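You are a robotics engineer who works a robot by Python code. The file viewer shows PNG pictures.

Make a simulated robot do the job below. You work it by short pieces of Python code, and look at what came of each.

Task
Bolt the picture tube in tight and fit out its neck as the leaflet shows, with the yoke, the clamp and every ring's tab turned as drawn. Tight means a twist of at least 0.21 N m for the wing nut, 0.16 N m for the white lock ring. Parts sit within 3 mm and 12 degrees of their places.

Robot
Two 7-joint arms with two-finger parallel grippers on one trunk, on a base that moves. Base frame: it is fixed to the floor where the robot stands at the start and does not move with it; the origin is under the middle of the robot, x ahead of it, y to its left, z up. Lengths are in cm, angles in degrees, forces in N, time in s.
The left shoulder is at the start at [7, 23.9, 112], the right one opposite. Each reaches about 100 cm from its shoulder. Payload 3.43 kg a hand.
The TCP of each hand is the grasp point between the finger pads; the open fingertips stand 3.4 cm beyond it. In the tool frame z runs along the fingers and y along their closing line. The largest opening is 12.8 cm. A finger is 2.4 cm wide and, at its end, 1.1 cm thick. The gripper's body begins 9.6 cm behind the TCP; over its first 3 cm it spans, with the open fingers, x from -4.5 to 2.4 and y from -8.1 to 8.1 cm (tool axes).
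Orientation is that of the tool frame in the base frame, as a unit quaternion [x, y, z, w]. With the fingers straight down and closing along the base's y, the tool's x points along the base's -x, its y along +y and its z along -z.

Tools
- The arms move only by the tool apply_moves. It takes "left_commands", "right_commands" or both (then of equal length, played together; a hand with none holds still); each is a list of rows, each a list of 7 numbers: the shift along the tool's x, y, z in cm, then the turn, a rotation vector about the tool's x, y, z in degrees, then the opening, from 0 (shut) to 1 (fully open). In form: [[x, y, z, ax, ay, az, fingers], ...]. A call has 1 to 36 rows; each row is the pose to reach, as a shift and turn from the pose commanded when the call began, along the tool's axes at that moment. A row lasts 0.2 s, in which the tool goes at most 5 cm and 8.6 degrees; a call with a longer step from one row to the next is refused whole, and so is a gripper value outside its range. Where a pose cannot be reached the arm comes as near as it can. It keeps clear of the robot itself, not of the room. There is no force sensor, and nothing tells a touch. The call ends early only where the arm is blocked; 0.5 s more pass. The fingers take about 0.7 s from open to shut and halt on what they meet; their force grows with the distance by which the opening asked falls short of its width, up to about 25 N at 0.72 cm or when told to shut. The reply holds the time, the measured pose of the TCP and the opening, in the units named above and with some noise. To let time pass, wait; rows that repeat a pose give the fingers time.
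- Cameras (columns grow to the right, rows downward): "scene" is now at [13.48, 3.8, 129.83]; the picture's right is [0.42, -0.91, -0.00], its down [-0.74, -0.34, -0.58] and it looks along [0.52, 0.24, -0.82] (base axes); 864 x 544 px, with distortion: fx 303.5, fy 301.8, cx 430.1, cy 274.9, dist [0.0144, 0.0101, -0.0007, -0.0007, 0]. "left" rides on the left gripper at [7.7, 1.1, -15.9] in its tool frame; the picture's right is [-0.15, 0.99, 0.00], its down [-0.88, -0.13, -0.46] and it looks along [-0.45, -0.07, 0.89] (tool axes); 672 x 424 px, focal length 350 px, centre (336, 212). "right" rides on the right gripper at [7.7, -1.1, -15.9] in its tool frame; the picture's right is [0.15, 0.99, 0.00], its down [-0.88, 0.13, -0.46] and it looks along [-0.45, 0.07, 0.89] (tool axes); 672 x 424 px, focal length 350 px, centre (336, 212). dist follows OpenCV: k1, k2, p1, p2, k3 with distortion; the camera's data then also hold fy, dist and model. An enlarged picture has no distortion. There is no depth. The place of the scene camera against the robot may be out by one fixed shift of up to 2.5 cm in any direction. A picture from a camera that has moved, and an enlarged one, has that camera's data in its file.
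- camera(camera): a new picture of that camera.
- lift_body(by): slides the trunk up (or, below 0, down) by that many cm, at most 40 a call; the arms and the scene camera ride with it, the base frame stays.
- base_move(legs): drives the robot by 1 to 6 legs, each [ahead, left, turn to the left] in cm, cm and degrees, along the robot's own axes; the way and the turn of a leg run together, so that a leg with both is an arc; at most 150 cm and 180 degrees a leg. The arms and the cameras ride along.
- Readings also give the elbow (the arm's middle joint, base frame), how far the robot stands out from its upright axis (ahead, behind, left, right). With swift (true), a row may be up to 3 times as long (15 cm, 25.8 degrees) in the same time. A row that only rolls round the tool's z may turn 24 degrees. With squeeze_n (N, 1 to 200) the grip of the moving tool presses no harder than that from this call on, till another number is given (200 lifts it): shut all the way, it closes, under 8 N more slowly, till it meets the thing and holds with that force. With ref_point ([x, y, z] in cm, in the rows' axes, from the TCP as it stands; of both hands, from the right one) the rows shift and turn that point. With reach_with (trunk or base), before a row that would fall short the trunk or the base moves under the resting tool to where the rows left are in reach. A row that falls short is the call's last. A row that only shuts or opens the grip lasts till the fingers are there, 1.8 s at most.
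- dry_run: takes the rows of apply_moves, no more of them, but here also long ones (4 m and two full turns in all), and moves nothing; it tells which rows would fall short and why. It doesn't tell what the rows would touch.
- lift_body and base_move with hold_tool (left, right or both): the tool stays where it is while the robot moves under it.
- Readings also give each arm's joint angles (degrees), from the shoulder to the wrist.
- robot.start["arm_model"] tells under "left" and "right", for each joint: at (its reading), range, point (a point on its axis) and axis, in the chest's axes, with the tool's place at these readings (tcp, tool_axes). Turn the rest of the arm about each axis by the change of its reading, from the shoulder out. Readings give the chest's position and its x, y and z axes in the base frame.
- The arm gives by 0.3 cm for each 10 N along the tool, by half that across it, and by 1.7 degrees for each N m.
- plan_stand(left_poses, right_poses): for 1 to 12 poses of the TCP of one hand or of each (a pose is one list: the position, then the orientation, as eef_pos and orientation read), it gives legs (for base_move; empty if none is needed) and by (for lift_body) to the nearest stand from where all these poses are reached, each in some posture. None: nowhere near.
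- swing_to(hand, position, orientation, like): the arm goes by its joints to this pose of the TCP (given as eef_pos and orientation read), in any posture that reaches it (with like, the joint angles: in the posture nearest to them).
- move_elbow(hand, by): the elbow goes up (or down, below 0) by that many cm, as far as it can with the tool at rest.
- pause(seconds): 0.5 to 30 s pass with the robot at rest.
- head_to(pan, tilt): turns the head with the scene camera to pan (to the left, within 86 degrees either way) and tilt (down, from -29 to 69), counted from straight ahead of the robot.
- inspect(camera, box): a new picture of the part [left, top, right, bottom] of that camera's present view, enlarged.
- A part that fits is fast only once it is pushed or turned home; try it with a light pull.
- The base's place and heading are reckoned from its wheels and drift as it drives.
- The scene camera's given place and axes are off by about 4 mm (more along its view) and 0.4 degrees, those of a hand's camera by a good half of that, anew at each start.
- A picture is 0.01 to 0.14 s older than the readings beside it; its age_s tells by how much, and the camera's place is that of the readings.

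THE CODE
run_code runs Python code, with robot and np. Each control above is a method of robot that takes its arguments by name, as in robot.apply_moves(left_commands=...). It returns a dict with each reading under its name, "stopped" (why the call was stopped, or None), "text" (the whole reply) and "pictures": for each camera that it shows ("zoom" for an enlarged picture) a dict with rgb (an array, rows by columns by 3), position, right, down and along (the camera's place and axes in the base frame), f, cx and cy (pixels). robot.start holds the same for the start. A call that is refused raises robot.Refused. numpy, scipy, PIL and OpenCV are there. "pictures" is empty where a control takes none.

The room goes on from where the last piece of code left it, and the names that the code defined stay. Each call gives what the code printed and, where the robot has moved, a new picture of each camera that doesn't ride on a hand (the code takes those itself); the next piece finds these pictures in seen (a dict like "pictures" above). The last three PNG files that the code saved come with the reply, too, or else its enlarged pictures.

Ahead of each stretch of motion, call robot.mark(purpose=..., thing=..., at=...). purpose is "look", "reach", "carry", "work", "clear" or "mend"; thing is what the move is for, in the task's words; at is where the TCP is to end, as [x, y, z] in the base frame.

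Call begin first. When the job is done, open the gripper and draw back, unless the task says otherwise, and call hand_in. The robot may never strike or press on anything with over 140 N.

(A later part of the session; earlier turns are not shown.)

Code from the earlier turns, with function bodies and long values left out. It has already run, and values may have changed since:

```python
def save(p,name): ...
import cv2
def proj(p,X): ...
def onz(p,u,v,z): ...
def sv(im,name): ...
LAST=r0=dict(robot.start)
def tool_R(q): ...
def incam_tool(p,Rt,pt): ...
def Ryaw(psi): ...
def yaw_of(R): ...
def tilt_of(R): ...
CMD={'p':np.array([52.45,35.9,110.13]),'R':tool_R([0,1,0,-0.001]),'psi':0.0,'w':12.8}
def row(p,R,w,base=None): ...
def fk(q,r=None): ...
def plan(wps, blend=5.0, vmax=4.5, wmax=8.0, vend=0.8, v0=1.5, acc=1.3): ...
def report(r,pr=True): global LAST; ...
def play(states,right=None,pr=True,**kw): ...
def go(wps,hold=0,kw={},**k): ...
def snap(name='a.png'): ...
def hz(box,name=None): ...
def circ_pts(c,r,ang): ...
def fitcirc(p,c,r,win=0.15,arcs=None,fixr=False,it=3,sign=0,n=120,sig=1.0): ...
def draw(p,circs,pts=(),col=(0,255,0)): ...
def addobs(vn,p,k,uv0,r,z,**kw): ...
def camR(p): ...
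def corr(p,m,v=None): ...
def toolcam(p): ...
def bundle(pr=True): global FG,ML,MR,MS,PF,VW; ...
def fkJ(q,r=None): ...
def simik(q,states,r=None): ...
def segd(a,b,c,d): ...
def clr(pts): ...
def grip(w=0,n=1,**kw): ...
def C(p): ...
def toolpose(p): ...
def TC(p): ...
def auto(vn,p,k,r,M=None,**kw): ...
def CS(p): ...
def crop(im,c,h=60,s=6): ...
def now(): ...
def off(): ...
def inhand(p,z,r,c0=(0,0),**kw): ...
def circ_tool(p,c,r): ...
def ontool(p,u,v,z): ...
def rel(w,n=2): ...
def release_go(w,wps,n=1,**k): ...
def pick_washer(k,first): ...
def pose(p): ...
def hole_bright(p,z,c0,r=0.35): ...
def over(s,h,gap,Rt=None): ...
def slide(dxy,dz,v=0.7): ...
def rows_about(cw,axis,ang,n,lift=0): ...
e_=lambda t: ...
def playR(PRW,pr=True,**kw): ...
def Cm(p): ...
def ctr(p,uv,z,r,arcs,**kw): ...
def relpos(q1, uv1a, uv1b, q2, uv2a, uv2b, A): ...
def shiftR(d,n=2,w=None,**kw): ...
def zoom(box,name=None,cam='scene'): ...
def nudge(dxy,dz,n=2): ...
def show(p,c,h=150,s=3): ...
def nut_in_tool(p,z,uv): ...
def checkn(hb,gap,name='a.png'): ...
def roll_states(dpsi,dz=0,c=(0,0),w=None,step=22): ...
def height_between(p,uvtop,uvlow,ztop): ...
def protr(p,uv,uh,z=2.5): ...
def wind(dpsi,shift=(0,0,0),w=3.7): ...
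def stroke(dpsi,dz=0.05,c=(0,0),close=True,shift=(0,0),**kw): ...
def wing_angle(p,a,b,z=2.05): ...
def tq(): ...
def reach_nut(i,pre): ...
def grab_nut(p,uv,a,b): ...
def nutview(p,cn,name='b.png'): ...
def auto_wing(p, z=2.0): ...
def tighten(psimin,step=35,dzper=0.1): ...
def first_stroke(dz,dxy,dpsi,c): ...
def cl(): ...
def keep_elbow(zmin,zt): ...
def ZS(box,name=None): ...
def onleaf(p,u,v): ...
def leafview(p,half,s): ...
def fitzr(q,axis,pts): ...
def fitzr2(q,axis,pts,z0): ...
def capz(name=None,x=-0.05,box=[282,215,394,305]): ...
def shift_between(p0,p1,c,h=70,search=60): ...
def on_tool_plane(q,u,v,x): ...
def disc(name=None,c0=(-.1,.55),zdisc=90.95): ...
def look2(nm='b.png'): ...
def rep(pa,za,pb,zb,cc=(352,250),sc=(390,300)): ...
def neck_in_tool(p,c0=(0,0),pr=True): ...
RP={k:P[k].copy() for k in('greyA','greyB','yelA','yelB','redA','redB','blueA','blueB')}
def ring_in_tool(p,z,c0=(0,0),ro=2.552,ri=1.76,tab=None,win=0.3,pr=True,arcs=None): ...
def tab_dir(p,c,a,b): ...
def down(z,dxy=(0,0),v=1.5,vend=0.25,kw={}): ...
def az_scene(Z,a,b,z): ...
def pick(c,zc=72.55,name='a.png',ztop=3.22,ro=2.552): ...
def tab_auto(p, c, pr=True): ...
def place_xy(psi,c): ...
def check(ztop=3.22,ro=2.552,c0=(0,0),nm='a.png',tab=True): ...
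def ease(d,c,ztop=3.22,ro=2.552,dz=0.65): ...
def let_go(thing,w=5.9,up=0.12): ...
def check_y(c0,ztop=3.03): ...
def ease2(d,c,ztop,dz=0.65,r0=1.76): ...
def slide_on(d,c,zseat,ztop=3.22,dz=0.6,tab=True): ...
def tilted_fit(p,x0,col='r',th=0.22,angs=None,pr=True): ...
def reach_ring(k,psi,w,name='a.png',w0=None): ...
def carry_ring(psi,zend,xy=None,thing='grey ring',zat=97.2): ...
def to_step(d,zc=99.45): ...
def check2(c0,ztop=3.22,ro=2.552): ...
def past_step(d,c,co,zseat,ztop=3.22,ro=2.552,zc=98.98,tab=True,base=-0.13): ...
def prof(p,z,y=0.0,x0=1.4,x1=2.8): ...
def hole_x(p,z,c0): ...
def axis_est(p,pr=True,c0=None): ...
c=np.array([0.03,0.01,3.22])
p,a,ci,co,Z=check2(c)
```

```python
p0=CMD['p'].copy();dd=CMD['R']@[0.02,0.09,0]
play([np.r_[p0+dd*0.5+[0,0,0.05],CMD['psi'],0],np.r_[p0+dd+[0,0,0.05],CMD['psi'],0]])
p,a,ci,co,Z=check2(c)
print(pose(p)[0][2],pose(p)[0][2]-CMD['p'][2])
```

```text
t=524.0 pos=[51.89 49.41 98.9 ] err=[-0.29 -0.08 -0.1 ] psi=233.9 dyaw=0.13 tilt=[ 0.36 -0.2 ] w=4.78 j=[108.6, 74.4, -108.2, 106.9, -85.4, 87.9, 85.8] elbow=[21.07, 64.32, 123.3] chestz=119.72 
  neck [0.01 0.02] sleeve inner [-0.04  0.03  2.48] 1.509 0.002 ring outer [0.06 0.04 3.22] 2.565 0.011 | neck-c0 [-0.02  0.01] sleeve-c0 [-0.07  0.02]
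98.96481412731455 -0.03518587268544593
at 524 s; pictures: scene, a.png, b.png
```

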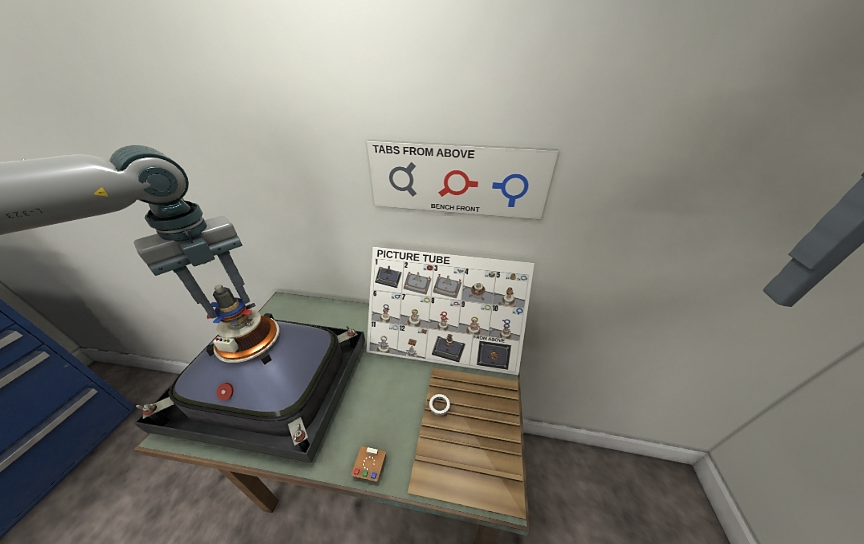

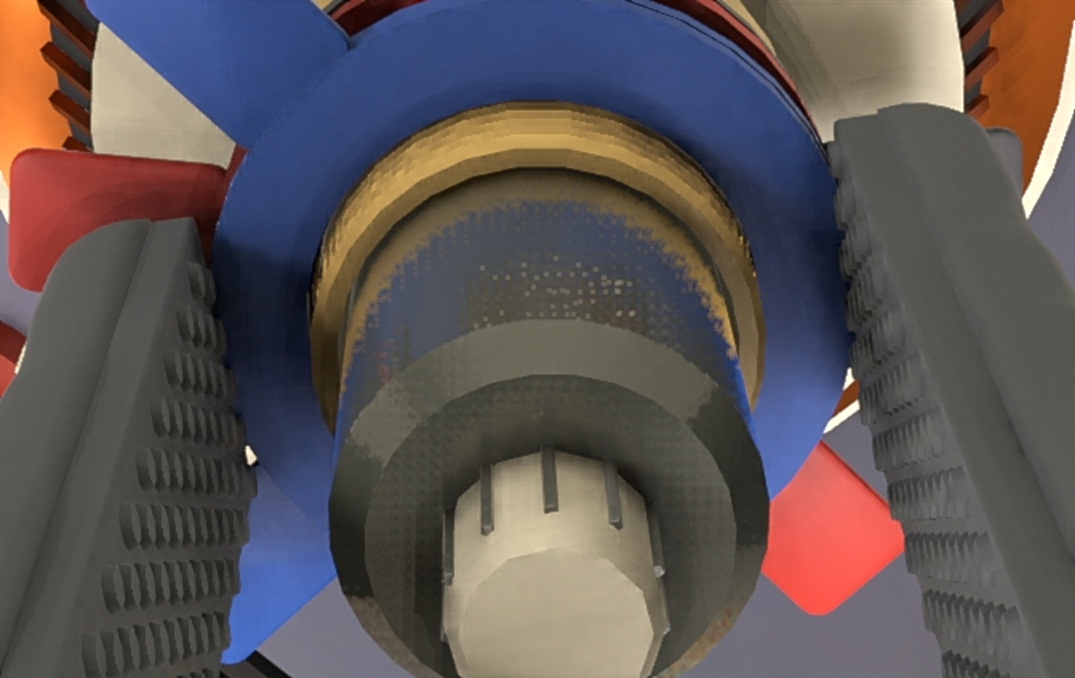

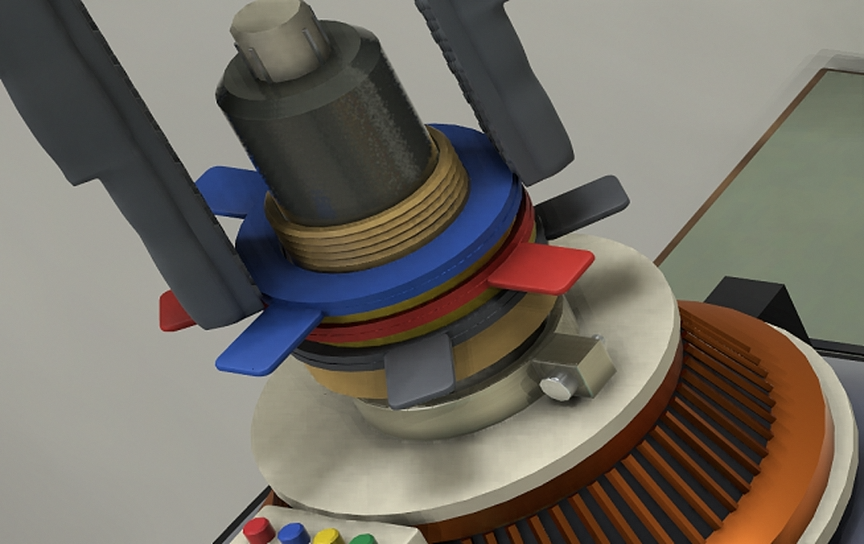

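```python
robot.mark(purpose='clear',thing='blue ring',at=[52,49.4,108.3])
grip(5.9,1)
p=hz([255,105,425,255]);z=pose(p)[0][2]-95.68
c2,r,e=inhand(p,z,2.552,c0=(0.0,0),win=0.1,arcs=[(-20,70),(-70,-50),(110,130),(230,250)]);print(c2,r,e)
t,im=tab_auto(p,c2);sv(im,'a.png')
Z=ZS([205,285,265,340],'b.png')
Zw=ZS([422,390,458,420])
c0=onz(Zw,415,267,69.95);print(c0)
cw,rw,e=fitcirc(Zw,c0,1.72,win=0.2);print(cw,rw,e)
cw2,rw2,e=fitcirc(Zw,cw,2.35,win=0.15,arcs=[(-80,80)]);print(cw2,rw2,e)
sv(draw(Zw,[(cw,rw),(cw2,rw2),(cw2-[0,0,0.9],rw2),(cw-[0,0,0.9],rw)]),'c.png')
```

```text
t=524.6 pos=[51.89 49.44 98.89] err=[-0.29 -0.05 -0.11] psi=233.9 dyaw=0.13 tilt=[ 0.26 -0.25] w=5.92 j=[108.6, 74.4, -108.2, 106.9, -85.4, 87.9, 85.8] elbow=[21.07, 64.32, 123.3] chestz=119.72 
[0.06 0.05 3.27] 2.576270049304861 0.007008459741675743
  tab tool angle -36.5 score 0.183 azimuth 90.4
[52.57  6.25 69.95]
[52.87  6.14 69.95] 1.767256094533651 0.0025333518603535277
[52.87  6.15 69.95] 2.4015340807727714 0.006103125493521544
at 525 s; pictures: scene, a.png, b.png, c.png
```

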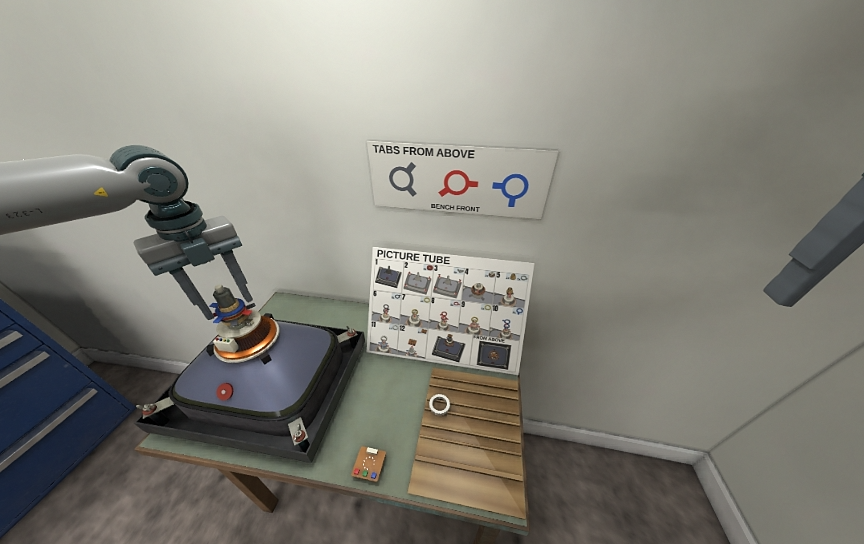

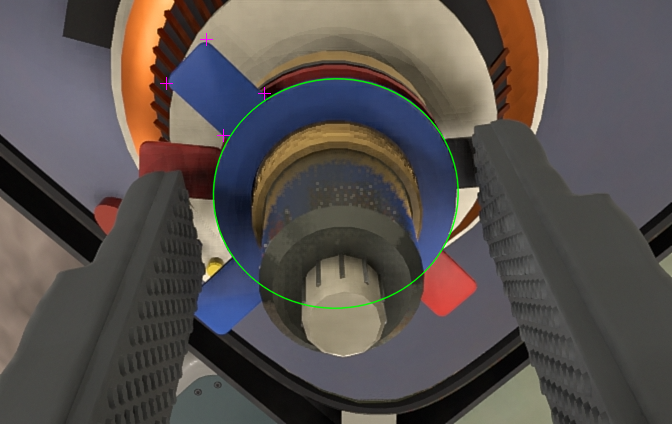

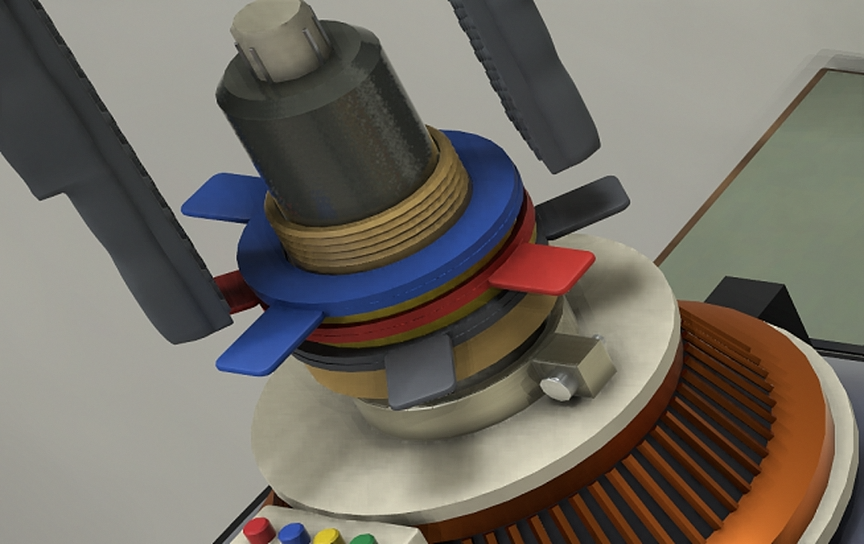

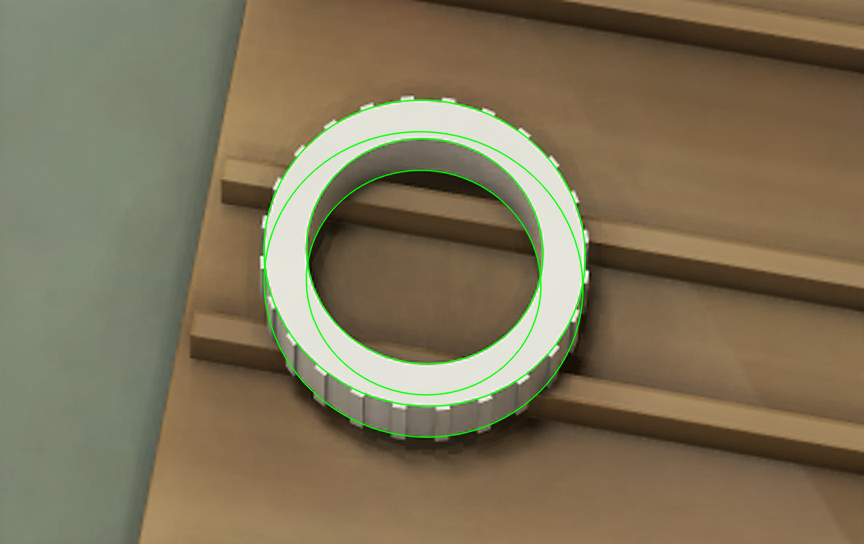

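```python
RP['white']=np.array([52.87,6.14,69.92])
X1=reach_ring('white',234,5.7)
z=pose(X1)[0][2]-69.92
ci,ri,e=inhand(X1,z,1.765,c0=(0,0),win=0.3,arcs=[(-85,85)]);print(ci,ri,e)
co,ro,e=inhand(X1,z,2.4,c0=ci[:2],win=0.08,arcs=[(110,250)]);print(co,ro,e)
sv(draw(TC(X1),[(ci,ri),(co,ro)]),'a.png')
```

```text
t=529.4 pos=[52.82  5.99 74.64] err=[-0.17 -0.27  0.04] psi=234.0 dyaw=0.16 tilt=[0.1  0.05] w=5.74 j=[81.4, 21.1, -113.0, 102.8, -105.0, 66.8, 140.7] elbow=[47.36, 36.51, 112.18] chestz=119.79 
[-0.1  -0.02  4.67] 1.7580441403509444 0.002667656398034346
[-0.11 -0.02  4.67] 2.4072588621641398 0.009200922966128289
at 529 s; pictures: scene, a.png
```

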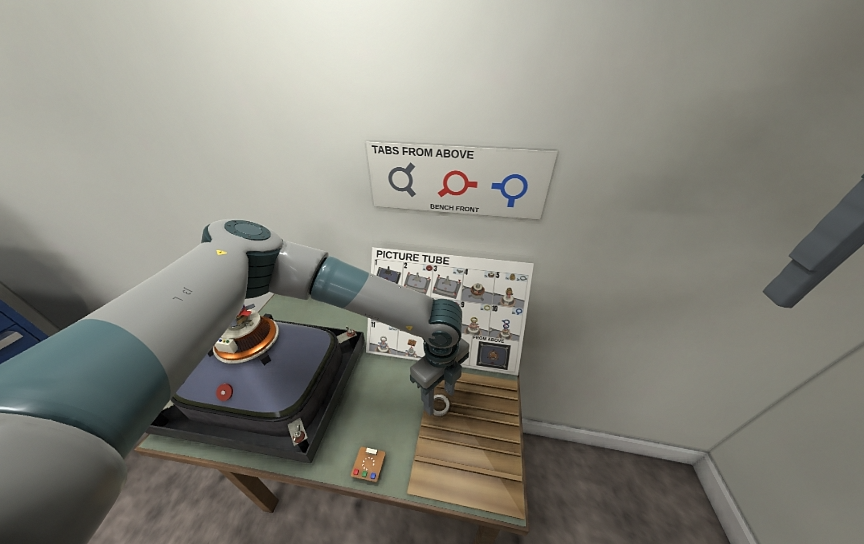

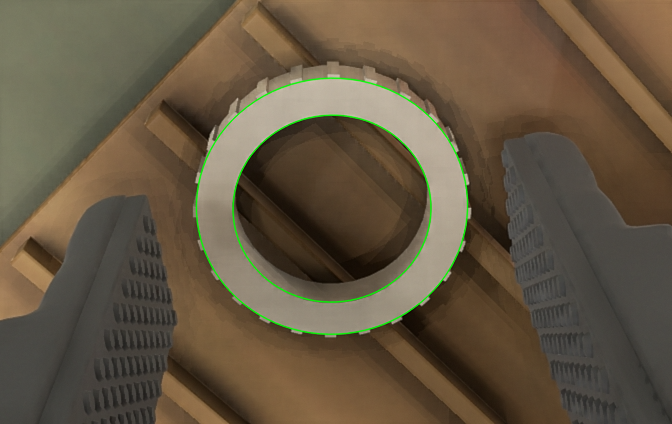

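```python
down(72.75,(-0.1,-0.02),v=0.9,vend=0.25)
grip(0,1,squeeze_n=15)
X2=hz([250,110,430,230])
def white_in_tool(p,z,c0=(0,0),pr=True,arcs=[(110,250)]):
    o=TC(p)['position']
    ci,ri,e=inhand(p,z,1.765,c0=c0,win=0.2,arcs=[(-85,85)]);ci,ri,e=inhand(p,z,ri,c0=ci[:2],win=0.05,arcs=[(-85,85)])
    co,ro,e2=inhand(p,z,2.4,c0=ci[:2],win=0.08,arcs=arcs)
    if pr: print('  hole',ci,round(ri,3),round(e,3),'outer',co,round(ro,3),round(e2,3),'by size',o+(ci-o)*1.76/ri)
    return ci,ri,co,ro
zt=pose(X2)[0][2]-69.92;print(zt)
ci,ri,co,ro=white_in_tool(X2,zt)
sv(draw(TC(X2),[(ci,ri),(co,ro),(ci+[0,0,.9],ri)]),'a.png')
```

```text
t=530.5 pos=[52.91  6.03 72.65] err=[-0.01 -0.16 -0.1 ] psi=234.0 dyaw=0.16 tilt=[0.05 0.15] w=5.74 j=[80.0, 20.2, -114.3, 100.9, -106.2, 65.2, 140.6] elbow=[47.62, 36.22, 111.61] chestz=119.88 
t=531.4 pos=[52.83  6.03 72.56] err=[-0.09 -0.16 -0.19] psi=234.0 dyaw=0.26 tilt=[-0.1  -0.31] w=4.69 j=[79.9, 20.5, -114.2, 101.2, -106.2, 64.9, 140.5] elbow=[47.21, 36.31, 111.51] chestz=119.88 
2.654227511975918
  hole [0.05 0.01 2.65] 1.75 0.003 outer [0.02 0.01 2.65] 2.4 0.009 by size [0.   0.   2.76]
at 531 s; pictures: scene, a.png
```

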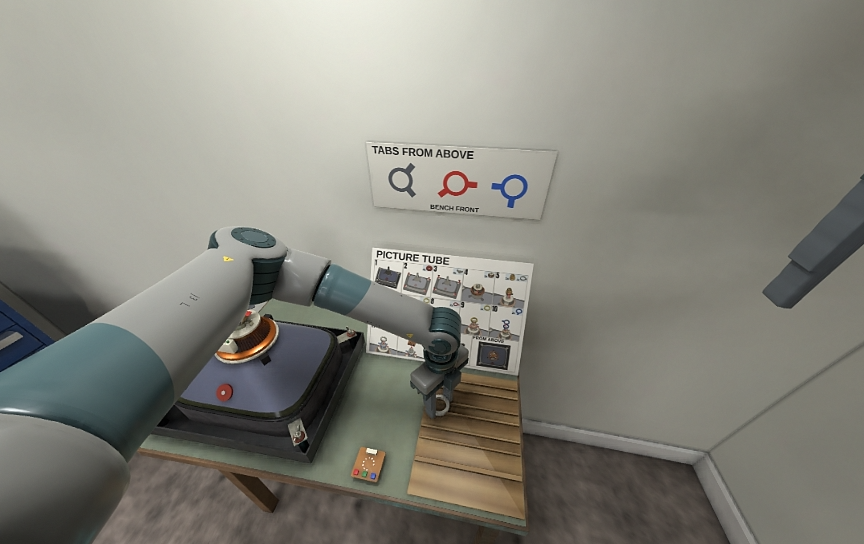

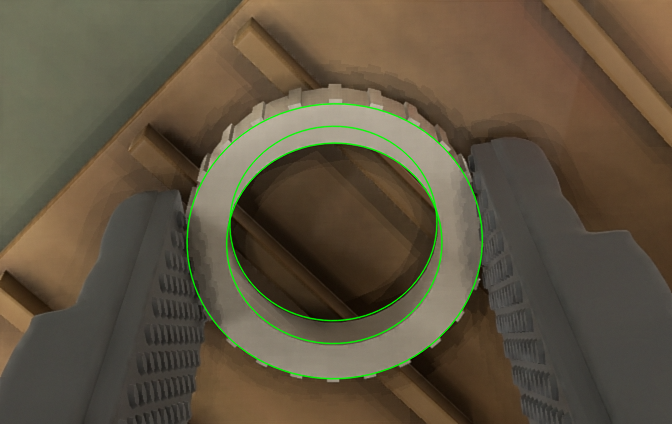

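```python
c=np.array([0.02,0.01,2.7]);AXR=np.array([52.17,49.5])
carry_ring(312,100.55,place_xy(312,c),thing='white lock ring',zat=99.8)
def checkw(nm='a.png'):
    p=hz([255,105,425,255]);p2=hz([270,160,410,290])
    s,_=axis_est(p2,pr=False);a=s[:2]+[0.0,-0.0]
    ci,ri,e=inhand(p,2.7,1.76,c0=c[:2],win=0.08,arcs=[(-85,85)])
    print('  neck(shoulder by size)',s,'hole',ci,round(ri,3),round(e,3),'diff',a-ci[:2],'z',round(pose(p)[0][2],2),'zerr',round(pose(p)[0][2]-CMD['p'][2],2))
    sv(draw(TC(p),[(ci,ri)]),nm);return p,s,ci,ZS([205,285,265,340],'b.png')
p,s,ci,Z=checkw()
```

```text
t=537.0 pos=[ 52.08  49.29 100.43] err=[-0.1  -0.19 -0.12] psi=312.0 dyaw=0.20 tilt=[-0.05 -0.1 ] w=4.69 j=[109.5, 73.9, -107.5, 106.6, -84.6, 89.6, 164.2] elbow=[21.28, 64.22, 124.25] chestz=119.98 
  neck(shoulder by size) [0.08 0.08 1.09] hole [0.02 0.   2.7 ] 1.76 0.004 diff [0.06 0.08] z 100.5 zerr -0.05
at 537 s; pictures: scene, a.png, b.png
```

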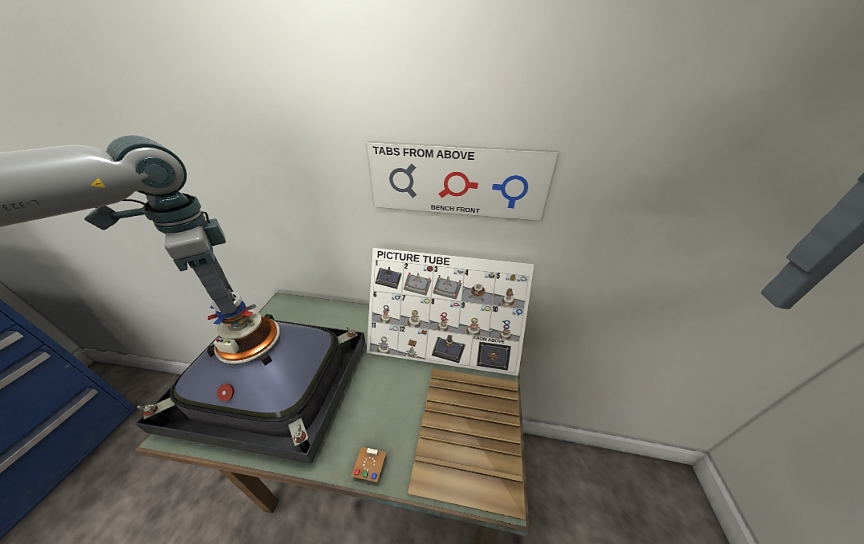

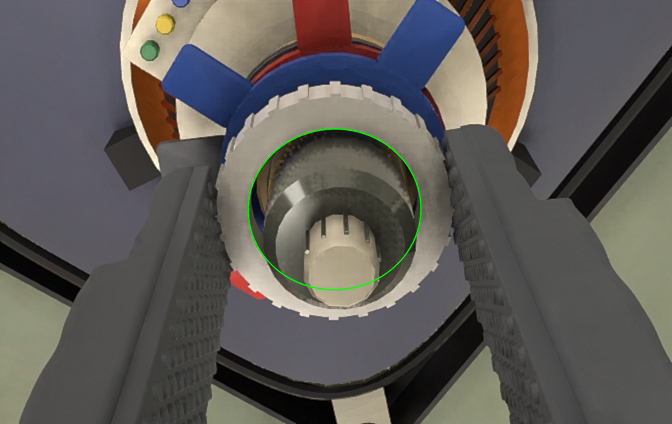

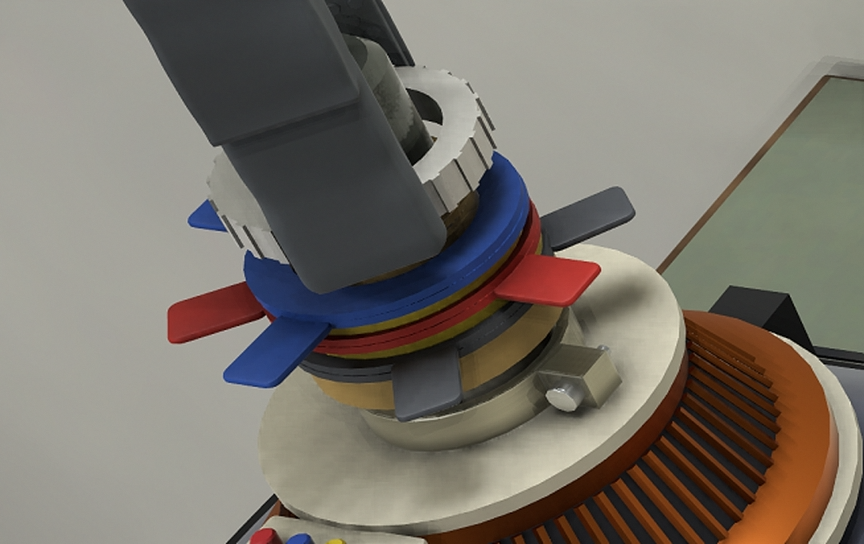

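```python
robot.mark(purpose='work',thing='white lock ring',at=[52,49.4,99.3])
to_step([0.045,0.05],99.95)
p,s,ci,Z=checkw()
```

```text
t=538.1 pos=[52.03 49.32 99.89] err=[-0.15 -0.23 -0.06] psi=312.0 dyaw=0.20 tilt=[-0.09 -0.21] w=4.69 j=[108.9, 74.1, -107.6, 106.5, -84.9, 89.0, 163.7] elbow=[21.46, 64.39, 123.96] chestz=119.98 
  neck(shoulder by size) [-0.06 -0.02  0.64] hole [0.01 0.   2.7 ] 1.758 0.003 diff [-0.07 -0.02] z 99.89 zerr -0.06
at 538 s; pictures: scene, a.png, b.png
```

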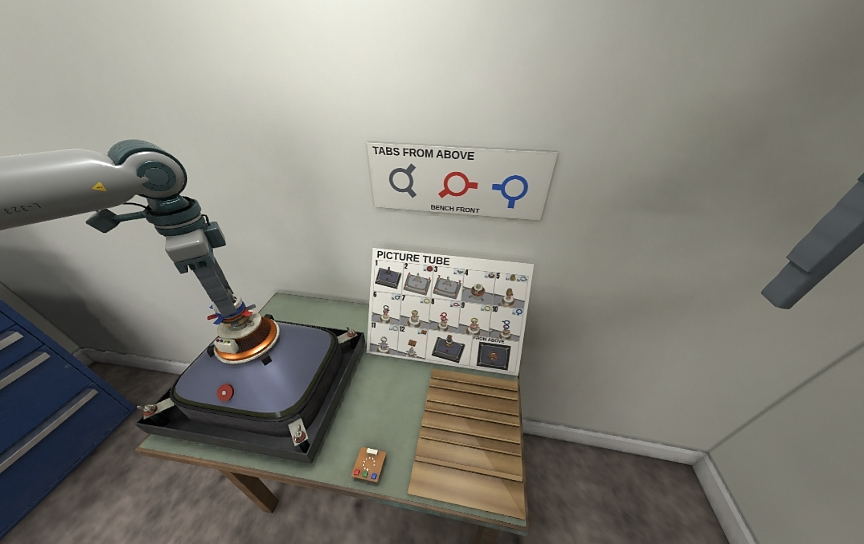

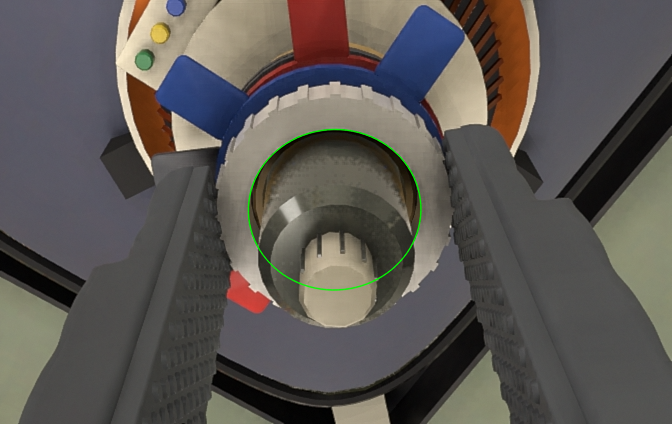

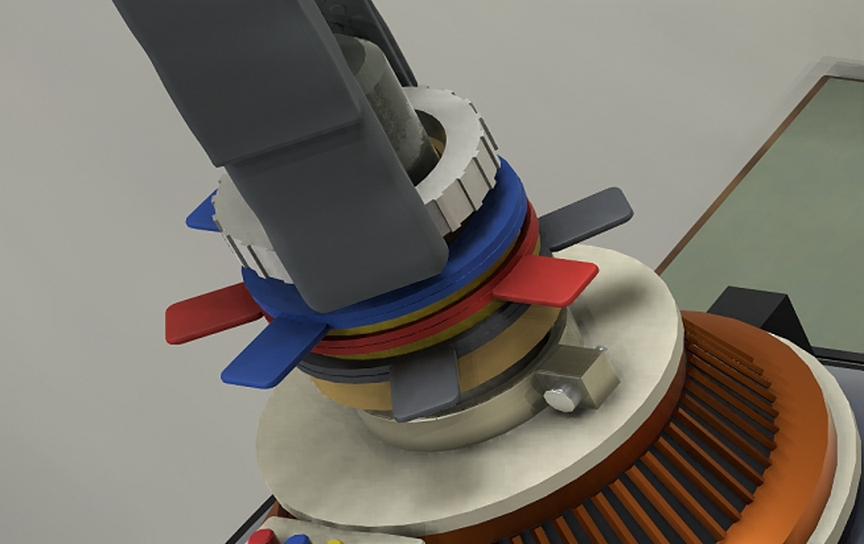

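```python
nudge([-0.04,-0.01],0.28,2)
p,s,ci,Z=checkw()
```

```text
t=538.8 pos=[52.02 49.31 99.89] err=[-0.18 -0.2   0.22] psi=312.0 dyaw=0.20 tilt=[-0.05 -0.1 ] w=4.71 j=[108.8, 74.0, -107.6, 106.4, -84.9, 89.0, 163.8] elbow=[21.46, 64.39, 123.96] chestz=120.11 
  neck(shoulder by size) [-0.05 -0.    0.61] hole [0.01 0.   2.7 ] 1.759 0.003 diff [-0.06 -0.01] z 99.9 zerr 0.23
at 539 s; pictures: scene, a.png, b.png
```

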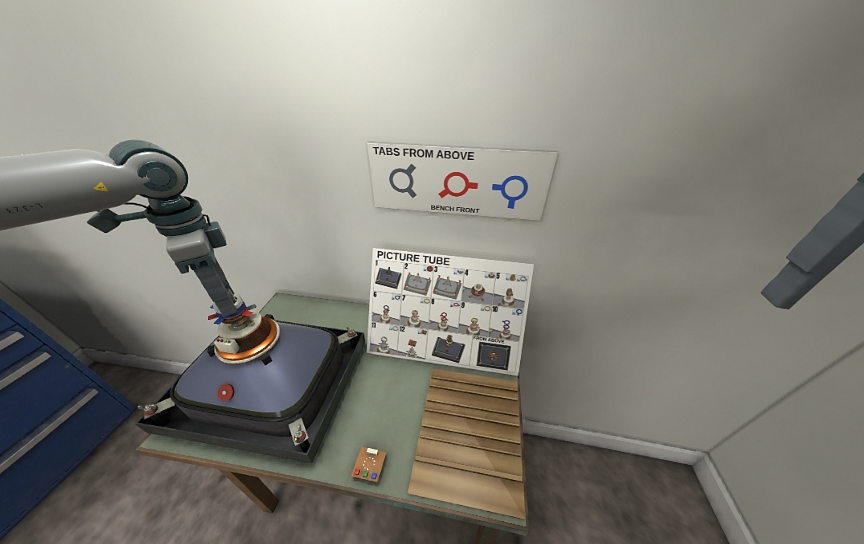

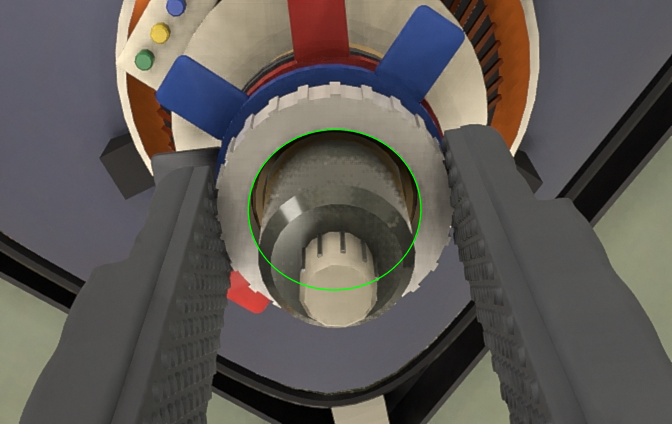

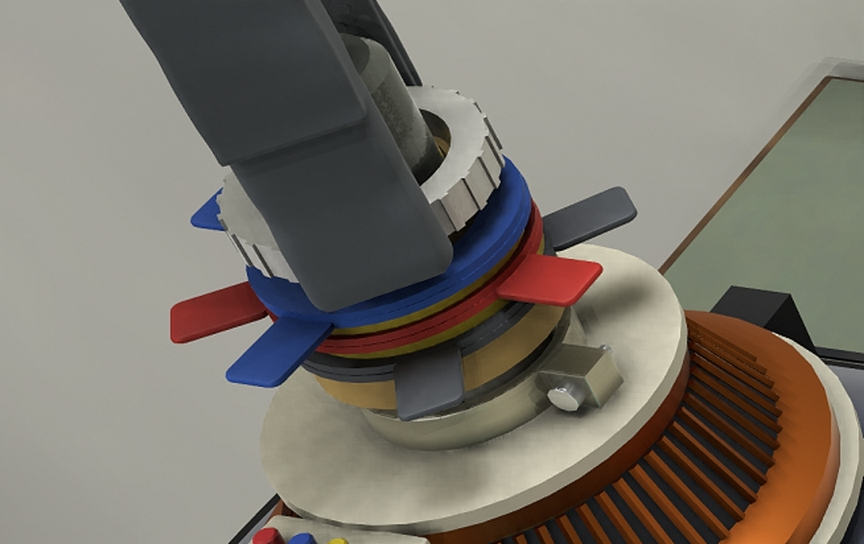

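```python
LW=[]
def wstate(nm='a.png',pr=True):
    p=hz([255,105,425,255]);p2=hz([270,160,410,290])
    s,_=axis_est(p2,pr=False,c0=(0.1,0))
    ci,ri,e=inhand(p,2.7,1.76,c0=c[:2],win=0.08,arcs=[(-85,85)])
    y=(yaw_of(toolpose(p)[1])-CMD['psi']+180)%360-180;y2=(yaw_of(tool_R(LAST['left_orientation']))-CMD['psi']+180)%360-180
    print(f"  psi {CMD['psi']:.0f} neck {s} hole {ci[:2]} r {ri:.3f} z {pose(p)[0][2]:.2f} zerr {pose(p)[0][2]-CMD['p'][2]:.2f} dyaw {y:.2f} {y2:.2f} w {LAST['left_width']}")
    LW.append((CMD['psi'],s,pose(p)[0][2],p))
    save(p,nm);return p,ZS([205,285,265,340],'b.png')
p,Z=wstate()
stroke(-160,0.0,close=False)
p,Z=wstate()
```

```text
psi 312 neck [-0.05 -0.    0.61] hole [0.01 0.  ] r 1.758 z 99.90 zerr 0.23 dyaw 0.02 0.20 w 4.71
t=541.1 pos=[51.94 49.46 99.75] err=[-0.26 -0.05  0.08] psi=152.0 dyaw=0.23 tilt=[-0.11  0.03] w=4.71 j=[105.7, 74.1, -104.1, 106.4, -85.7, 90.0, 4.0] elbow=[21.34, 64.21, 123.33] chestz=120.08 
  psi 152 neck [-0.09 -0.    0.52] hole [-0.    0.01] r 1.756 z 99.81 zerr 0.14 dyaw 0.10 0.23 w 4.71
at 541 s; pictures: scene, a.png, b.png
```

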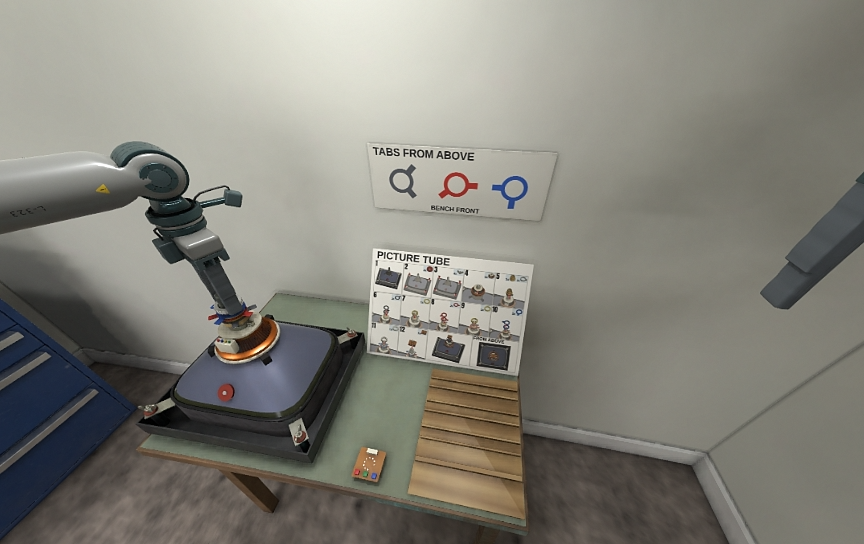

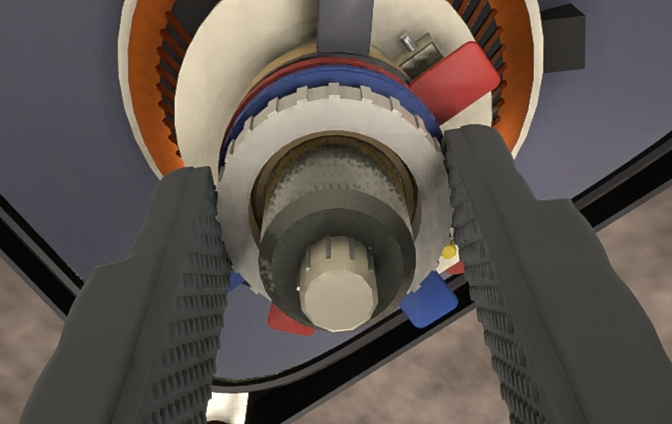

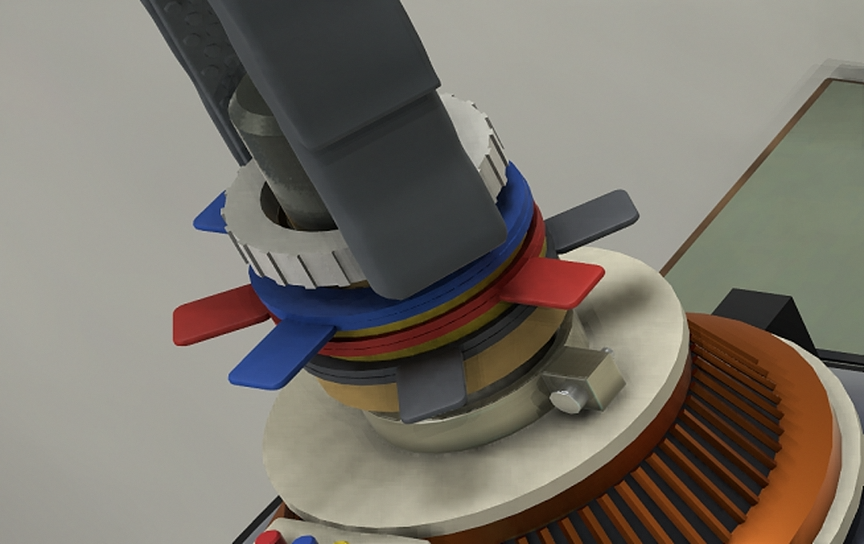

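```python
stroke(-168,0.0,close=False)
p,Z=wstate()
```

```text
t=543.3 pos=[51.88 49.43 99.74] err=[-0.32 -0.08  0.07] psi=-16.0 dyaw=0.26 tilt=[-0.2   0.26] w=4.68 j=[103.5, 74.3, -101.6, 106.5, -86.3, 90.4, -163.8] elbow=[21.54, 64.36, 123.09] chestz=120.31 
  psi -16 neck [-0.06  0.01  0.4 ] hole [-0.02  0.  ] r 1.754 z 99.75 zerr 0.08 dyaw 0.16 0.26 w 4.68
at 543 s; pictures: scene, a.png, b.png
```

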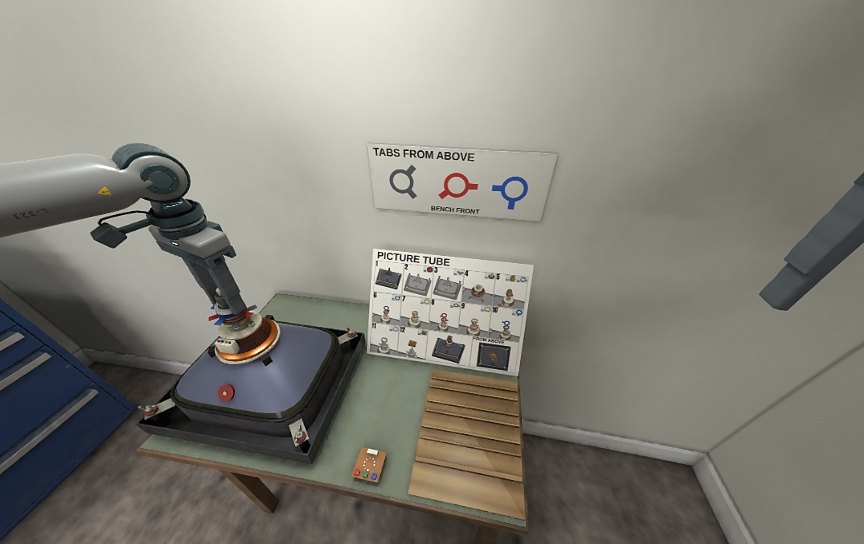

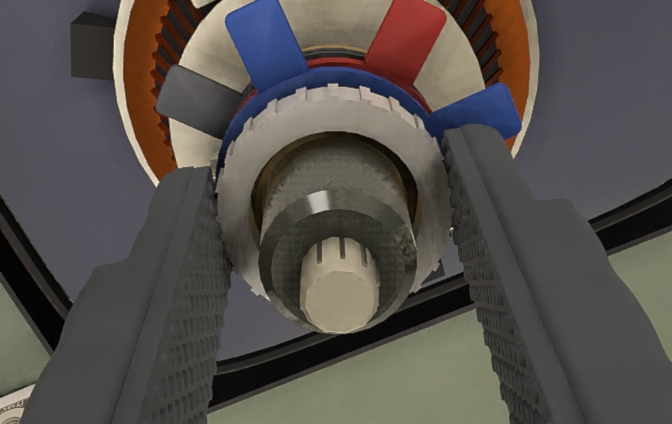

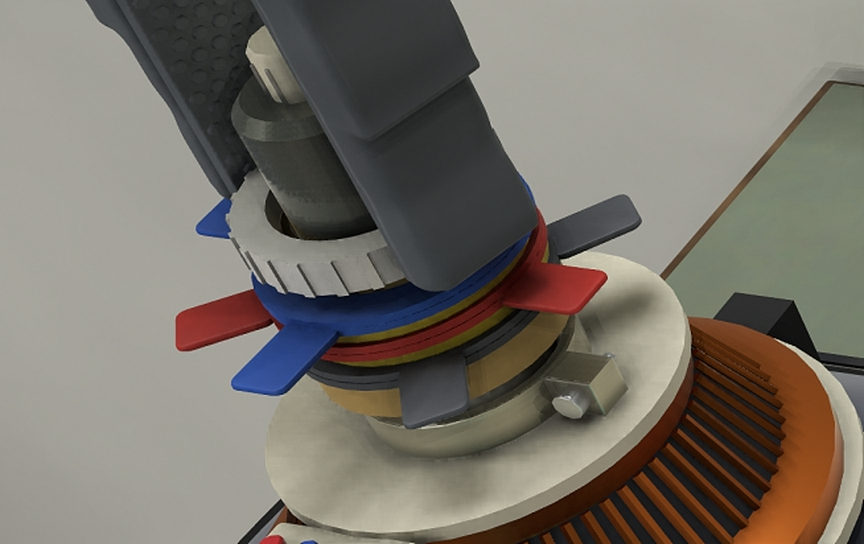

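```python
play(wind(328,shift=(0,0,-0.15),w=5.7))
p=hz([255,105,425,255]);ci,ri,e=inhand(p,2.7,1.76,c0=(0,0),win=0.15,arcs=[(-85,85)]);print(ci,ri,pose(p)[0][2])
stroke(-328,0.18,close=True,squeeze_n=15)
p,Z=wstate()
```

```text
t=547.5 pos=[51.92 49.45 99.78] err=[-0.28 -0.06 -0.04] psi=312.0 dyaw=-0.05 tilt=[0.26 0.01] w=5.68 j=[108.7, 74.2, -107.8, 106.7, -85.3, 88.4, 163.7] elbow=[21.14, 64.35, 124.24] chestz=120.16 
[ 0.01 -0.04  2.7 ] 1.761338910319986 99.72441229995106
t=551.8 pos=[52.06 49.4  99.56] err=[-0.14 -0.11 -0.08] psi=-16.0 dyaw=0.13 tilt=[-0.15 -0.21] w=4.61 j=[104.3, 74.4, -102.7, 106.4, -85.9, 89.8, -164.3] elbow=[21.49, 64.13, 122.98] chestz=120.21 
  psi -16 neck [-0.05 -0.02  0.27] hole [0.01 0.  ] r 1.757 z 99.59 zerr -0.05 dyaw -0.06 0.13 w 4.61
at 552 s; pictures: scene, a.png, b.png
```

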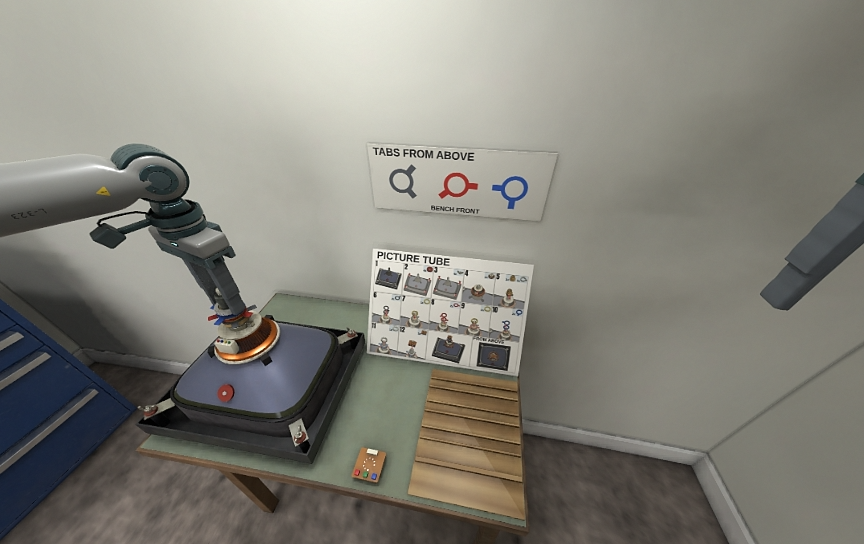

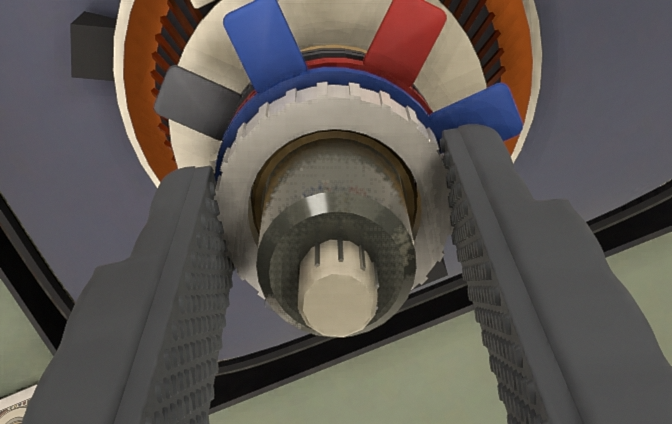

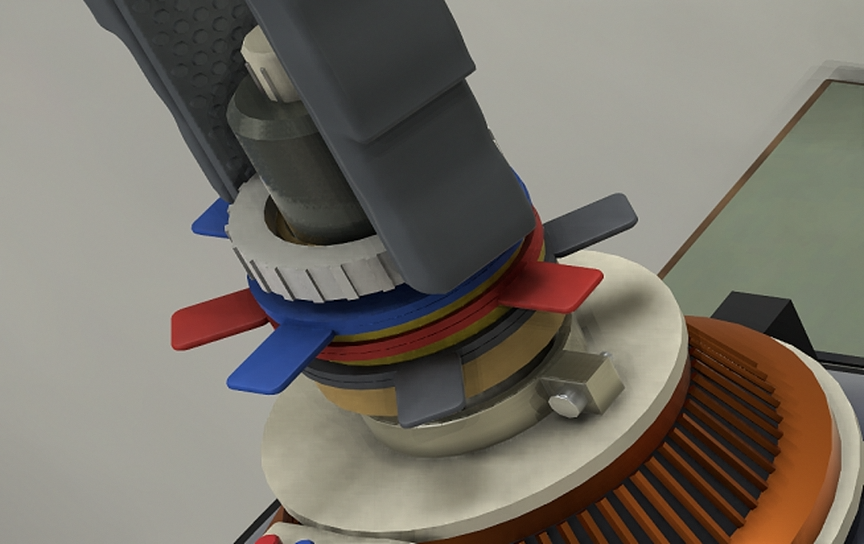

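```python
Zg=ZS([218,300,244,324],'b.png')
cb,rb,e=fitcirc(Zg,[52.0,49.38,95.7],2.552,win=0.2,arcs=[(195,240)],fixr=True);print(cb,rb,e)
pw=hz([280,125,400,200],'a.png')
```

```text
[52.38 49.07 95.7 ] 2.552 0.022959622401623747
at 552 s; pictures: b.png, a.png
```

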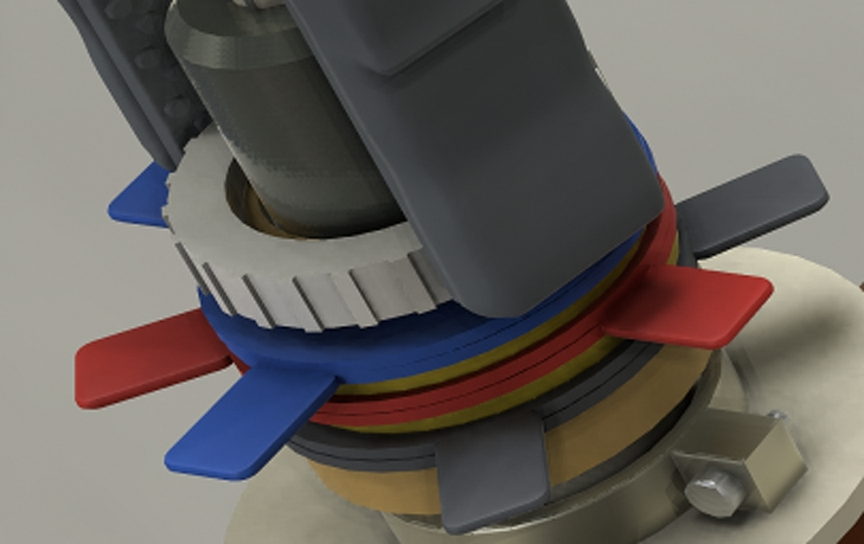

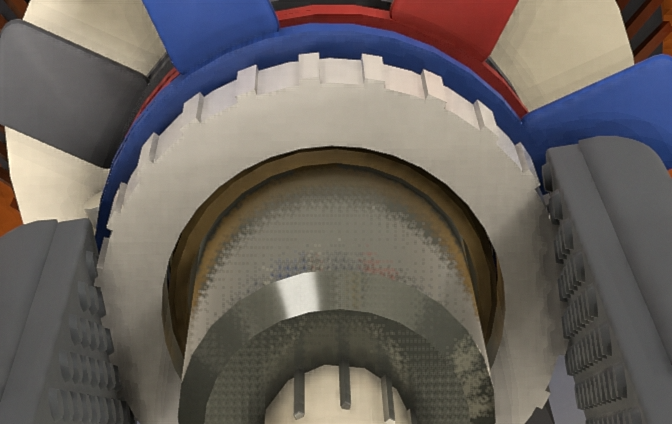

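```python
def unroll(Z,r,axis=(52.0,49.38),az=(170,250),zr=(93,97.5),s=150,gain=1.6):
    a=np.radians(np.linspace(az[0],az[1],520));z=np.arange(zr[1],zr[0],-1/s)
    X=np.stack(np.broadcast_arrays(axis[0]+r*np.cos(a)[None],axis[1]+r*np.sin(a)[None],z[:,None]),-1);uv=proj(Z,X).astype(np.float32)
    im=cv2.remap(Z['rgb'],uv[...,0]-.5,uv[...,1]-.5,cv2.INTER_CUBIC);im=np.clip(255*(im/255.)**(1/gain),0,255).astype(np.uint8).copy()
    for zz in np.arange(np.ceil(zr[0]*5)/5,zr[1],0.2):
        v=int(round((zr[1]-zz)*s));cv2.line(im,(0,v),(14,v),(0,255,0),1);cv2.putText(im,f'{zz:.1f}',(16,v+4),0,0.38,(0,255,0),1)
    return im
Zg=ZS([218,296,250,326])
sv(np.hstack([unroll(Zg,2.552),unroll(Zg,2.42)]),'a.png')
```

```text
at 552 s; pictures: a.png
```

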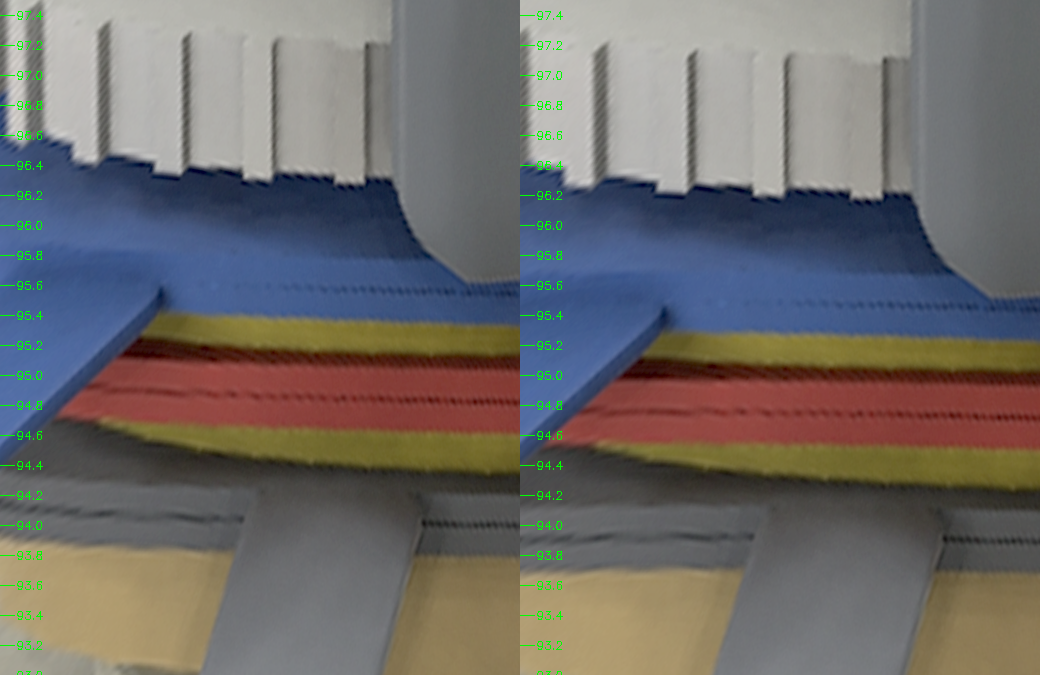

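```python
play(wind(328,shift=(0,0,-0.03),w=5.7))
stroke(-328,0.18,close=True)
p,Z=wstate()
Zg=ZS([218,296,250,326])
sv(np.hstack([unroll(Zg,2.552),unroll(Zg,2.42)]),'c.png')
```

```text
t=556.0 pos=[52.09 49.43 99.54] err=[-0.11 -0.08 -0.13] psi=312.0 dyaw=0.10 tilt=[0.26 0.01] w=5.74 j=[109.4, 74.1, -108.8, 106.7, -85.2, 88.1, 163.7] elbow=[21.0, 64.29, 123.88] chestz=120.07 
t=560.5 pos=[51.99 49.38 99.19] err=[-0.21 -0.13 -0.3 ] psi=-16.0 dyaw=0.13 tilt=[-0.03 -0.23] w=4.58 j=[105.9, 74.4, -104.8, 106.6, -85.8, 89.0, -164.2] elbow=[21.2, 64.1, 123.1] chestz=120.1 
  psi -16 neck [-0.04 -0.02  0.08] hole [0.03 0.  ] r 1.761 z 99.37 zerr -0.12 dyaw -0.11 0.13 w 4.58
at 560 s; pictures: scene, a.png, b.png, c.png
```

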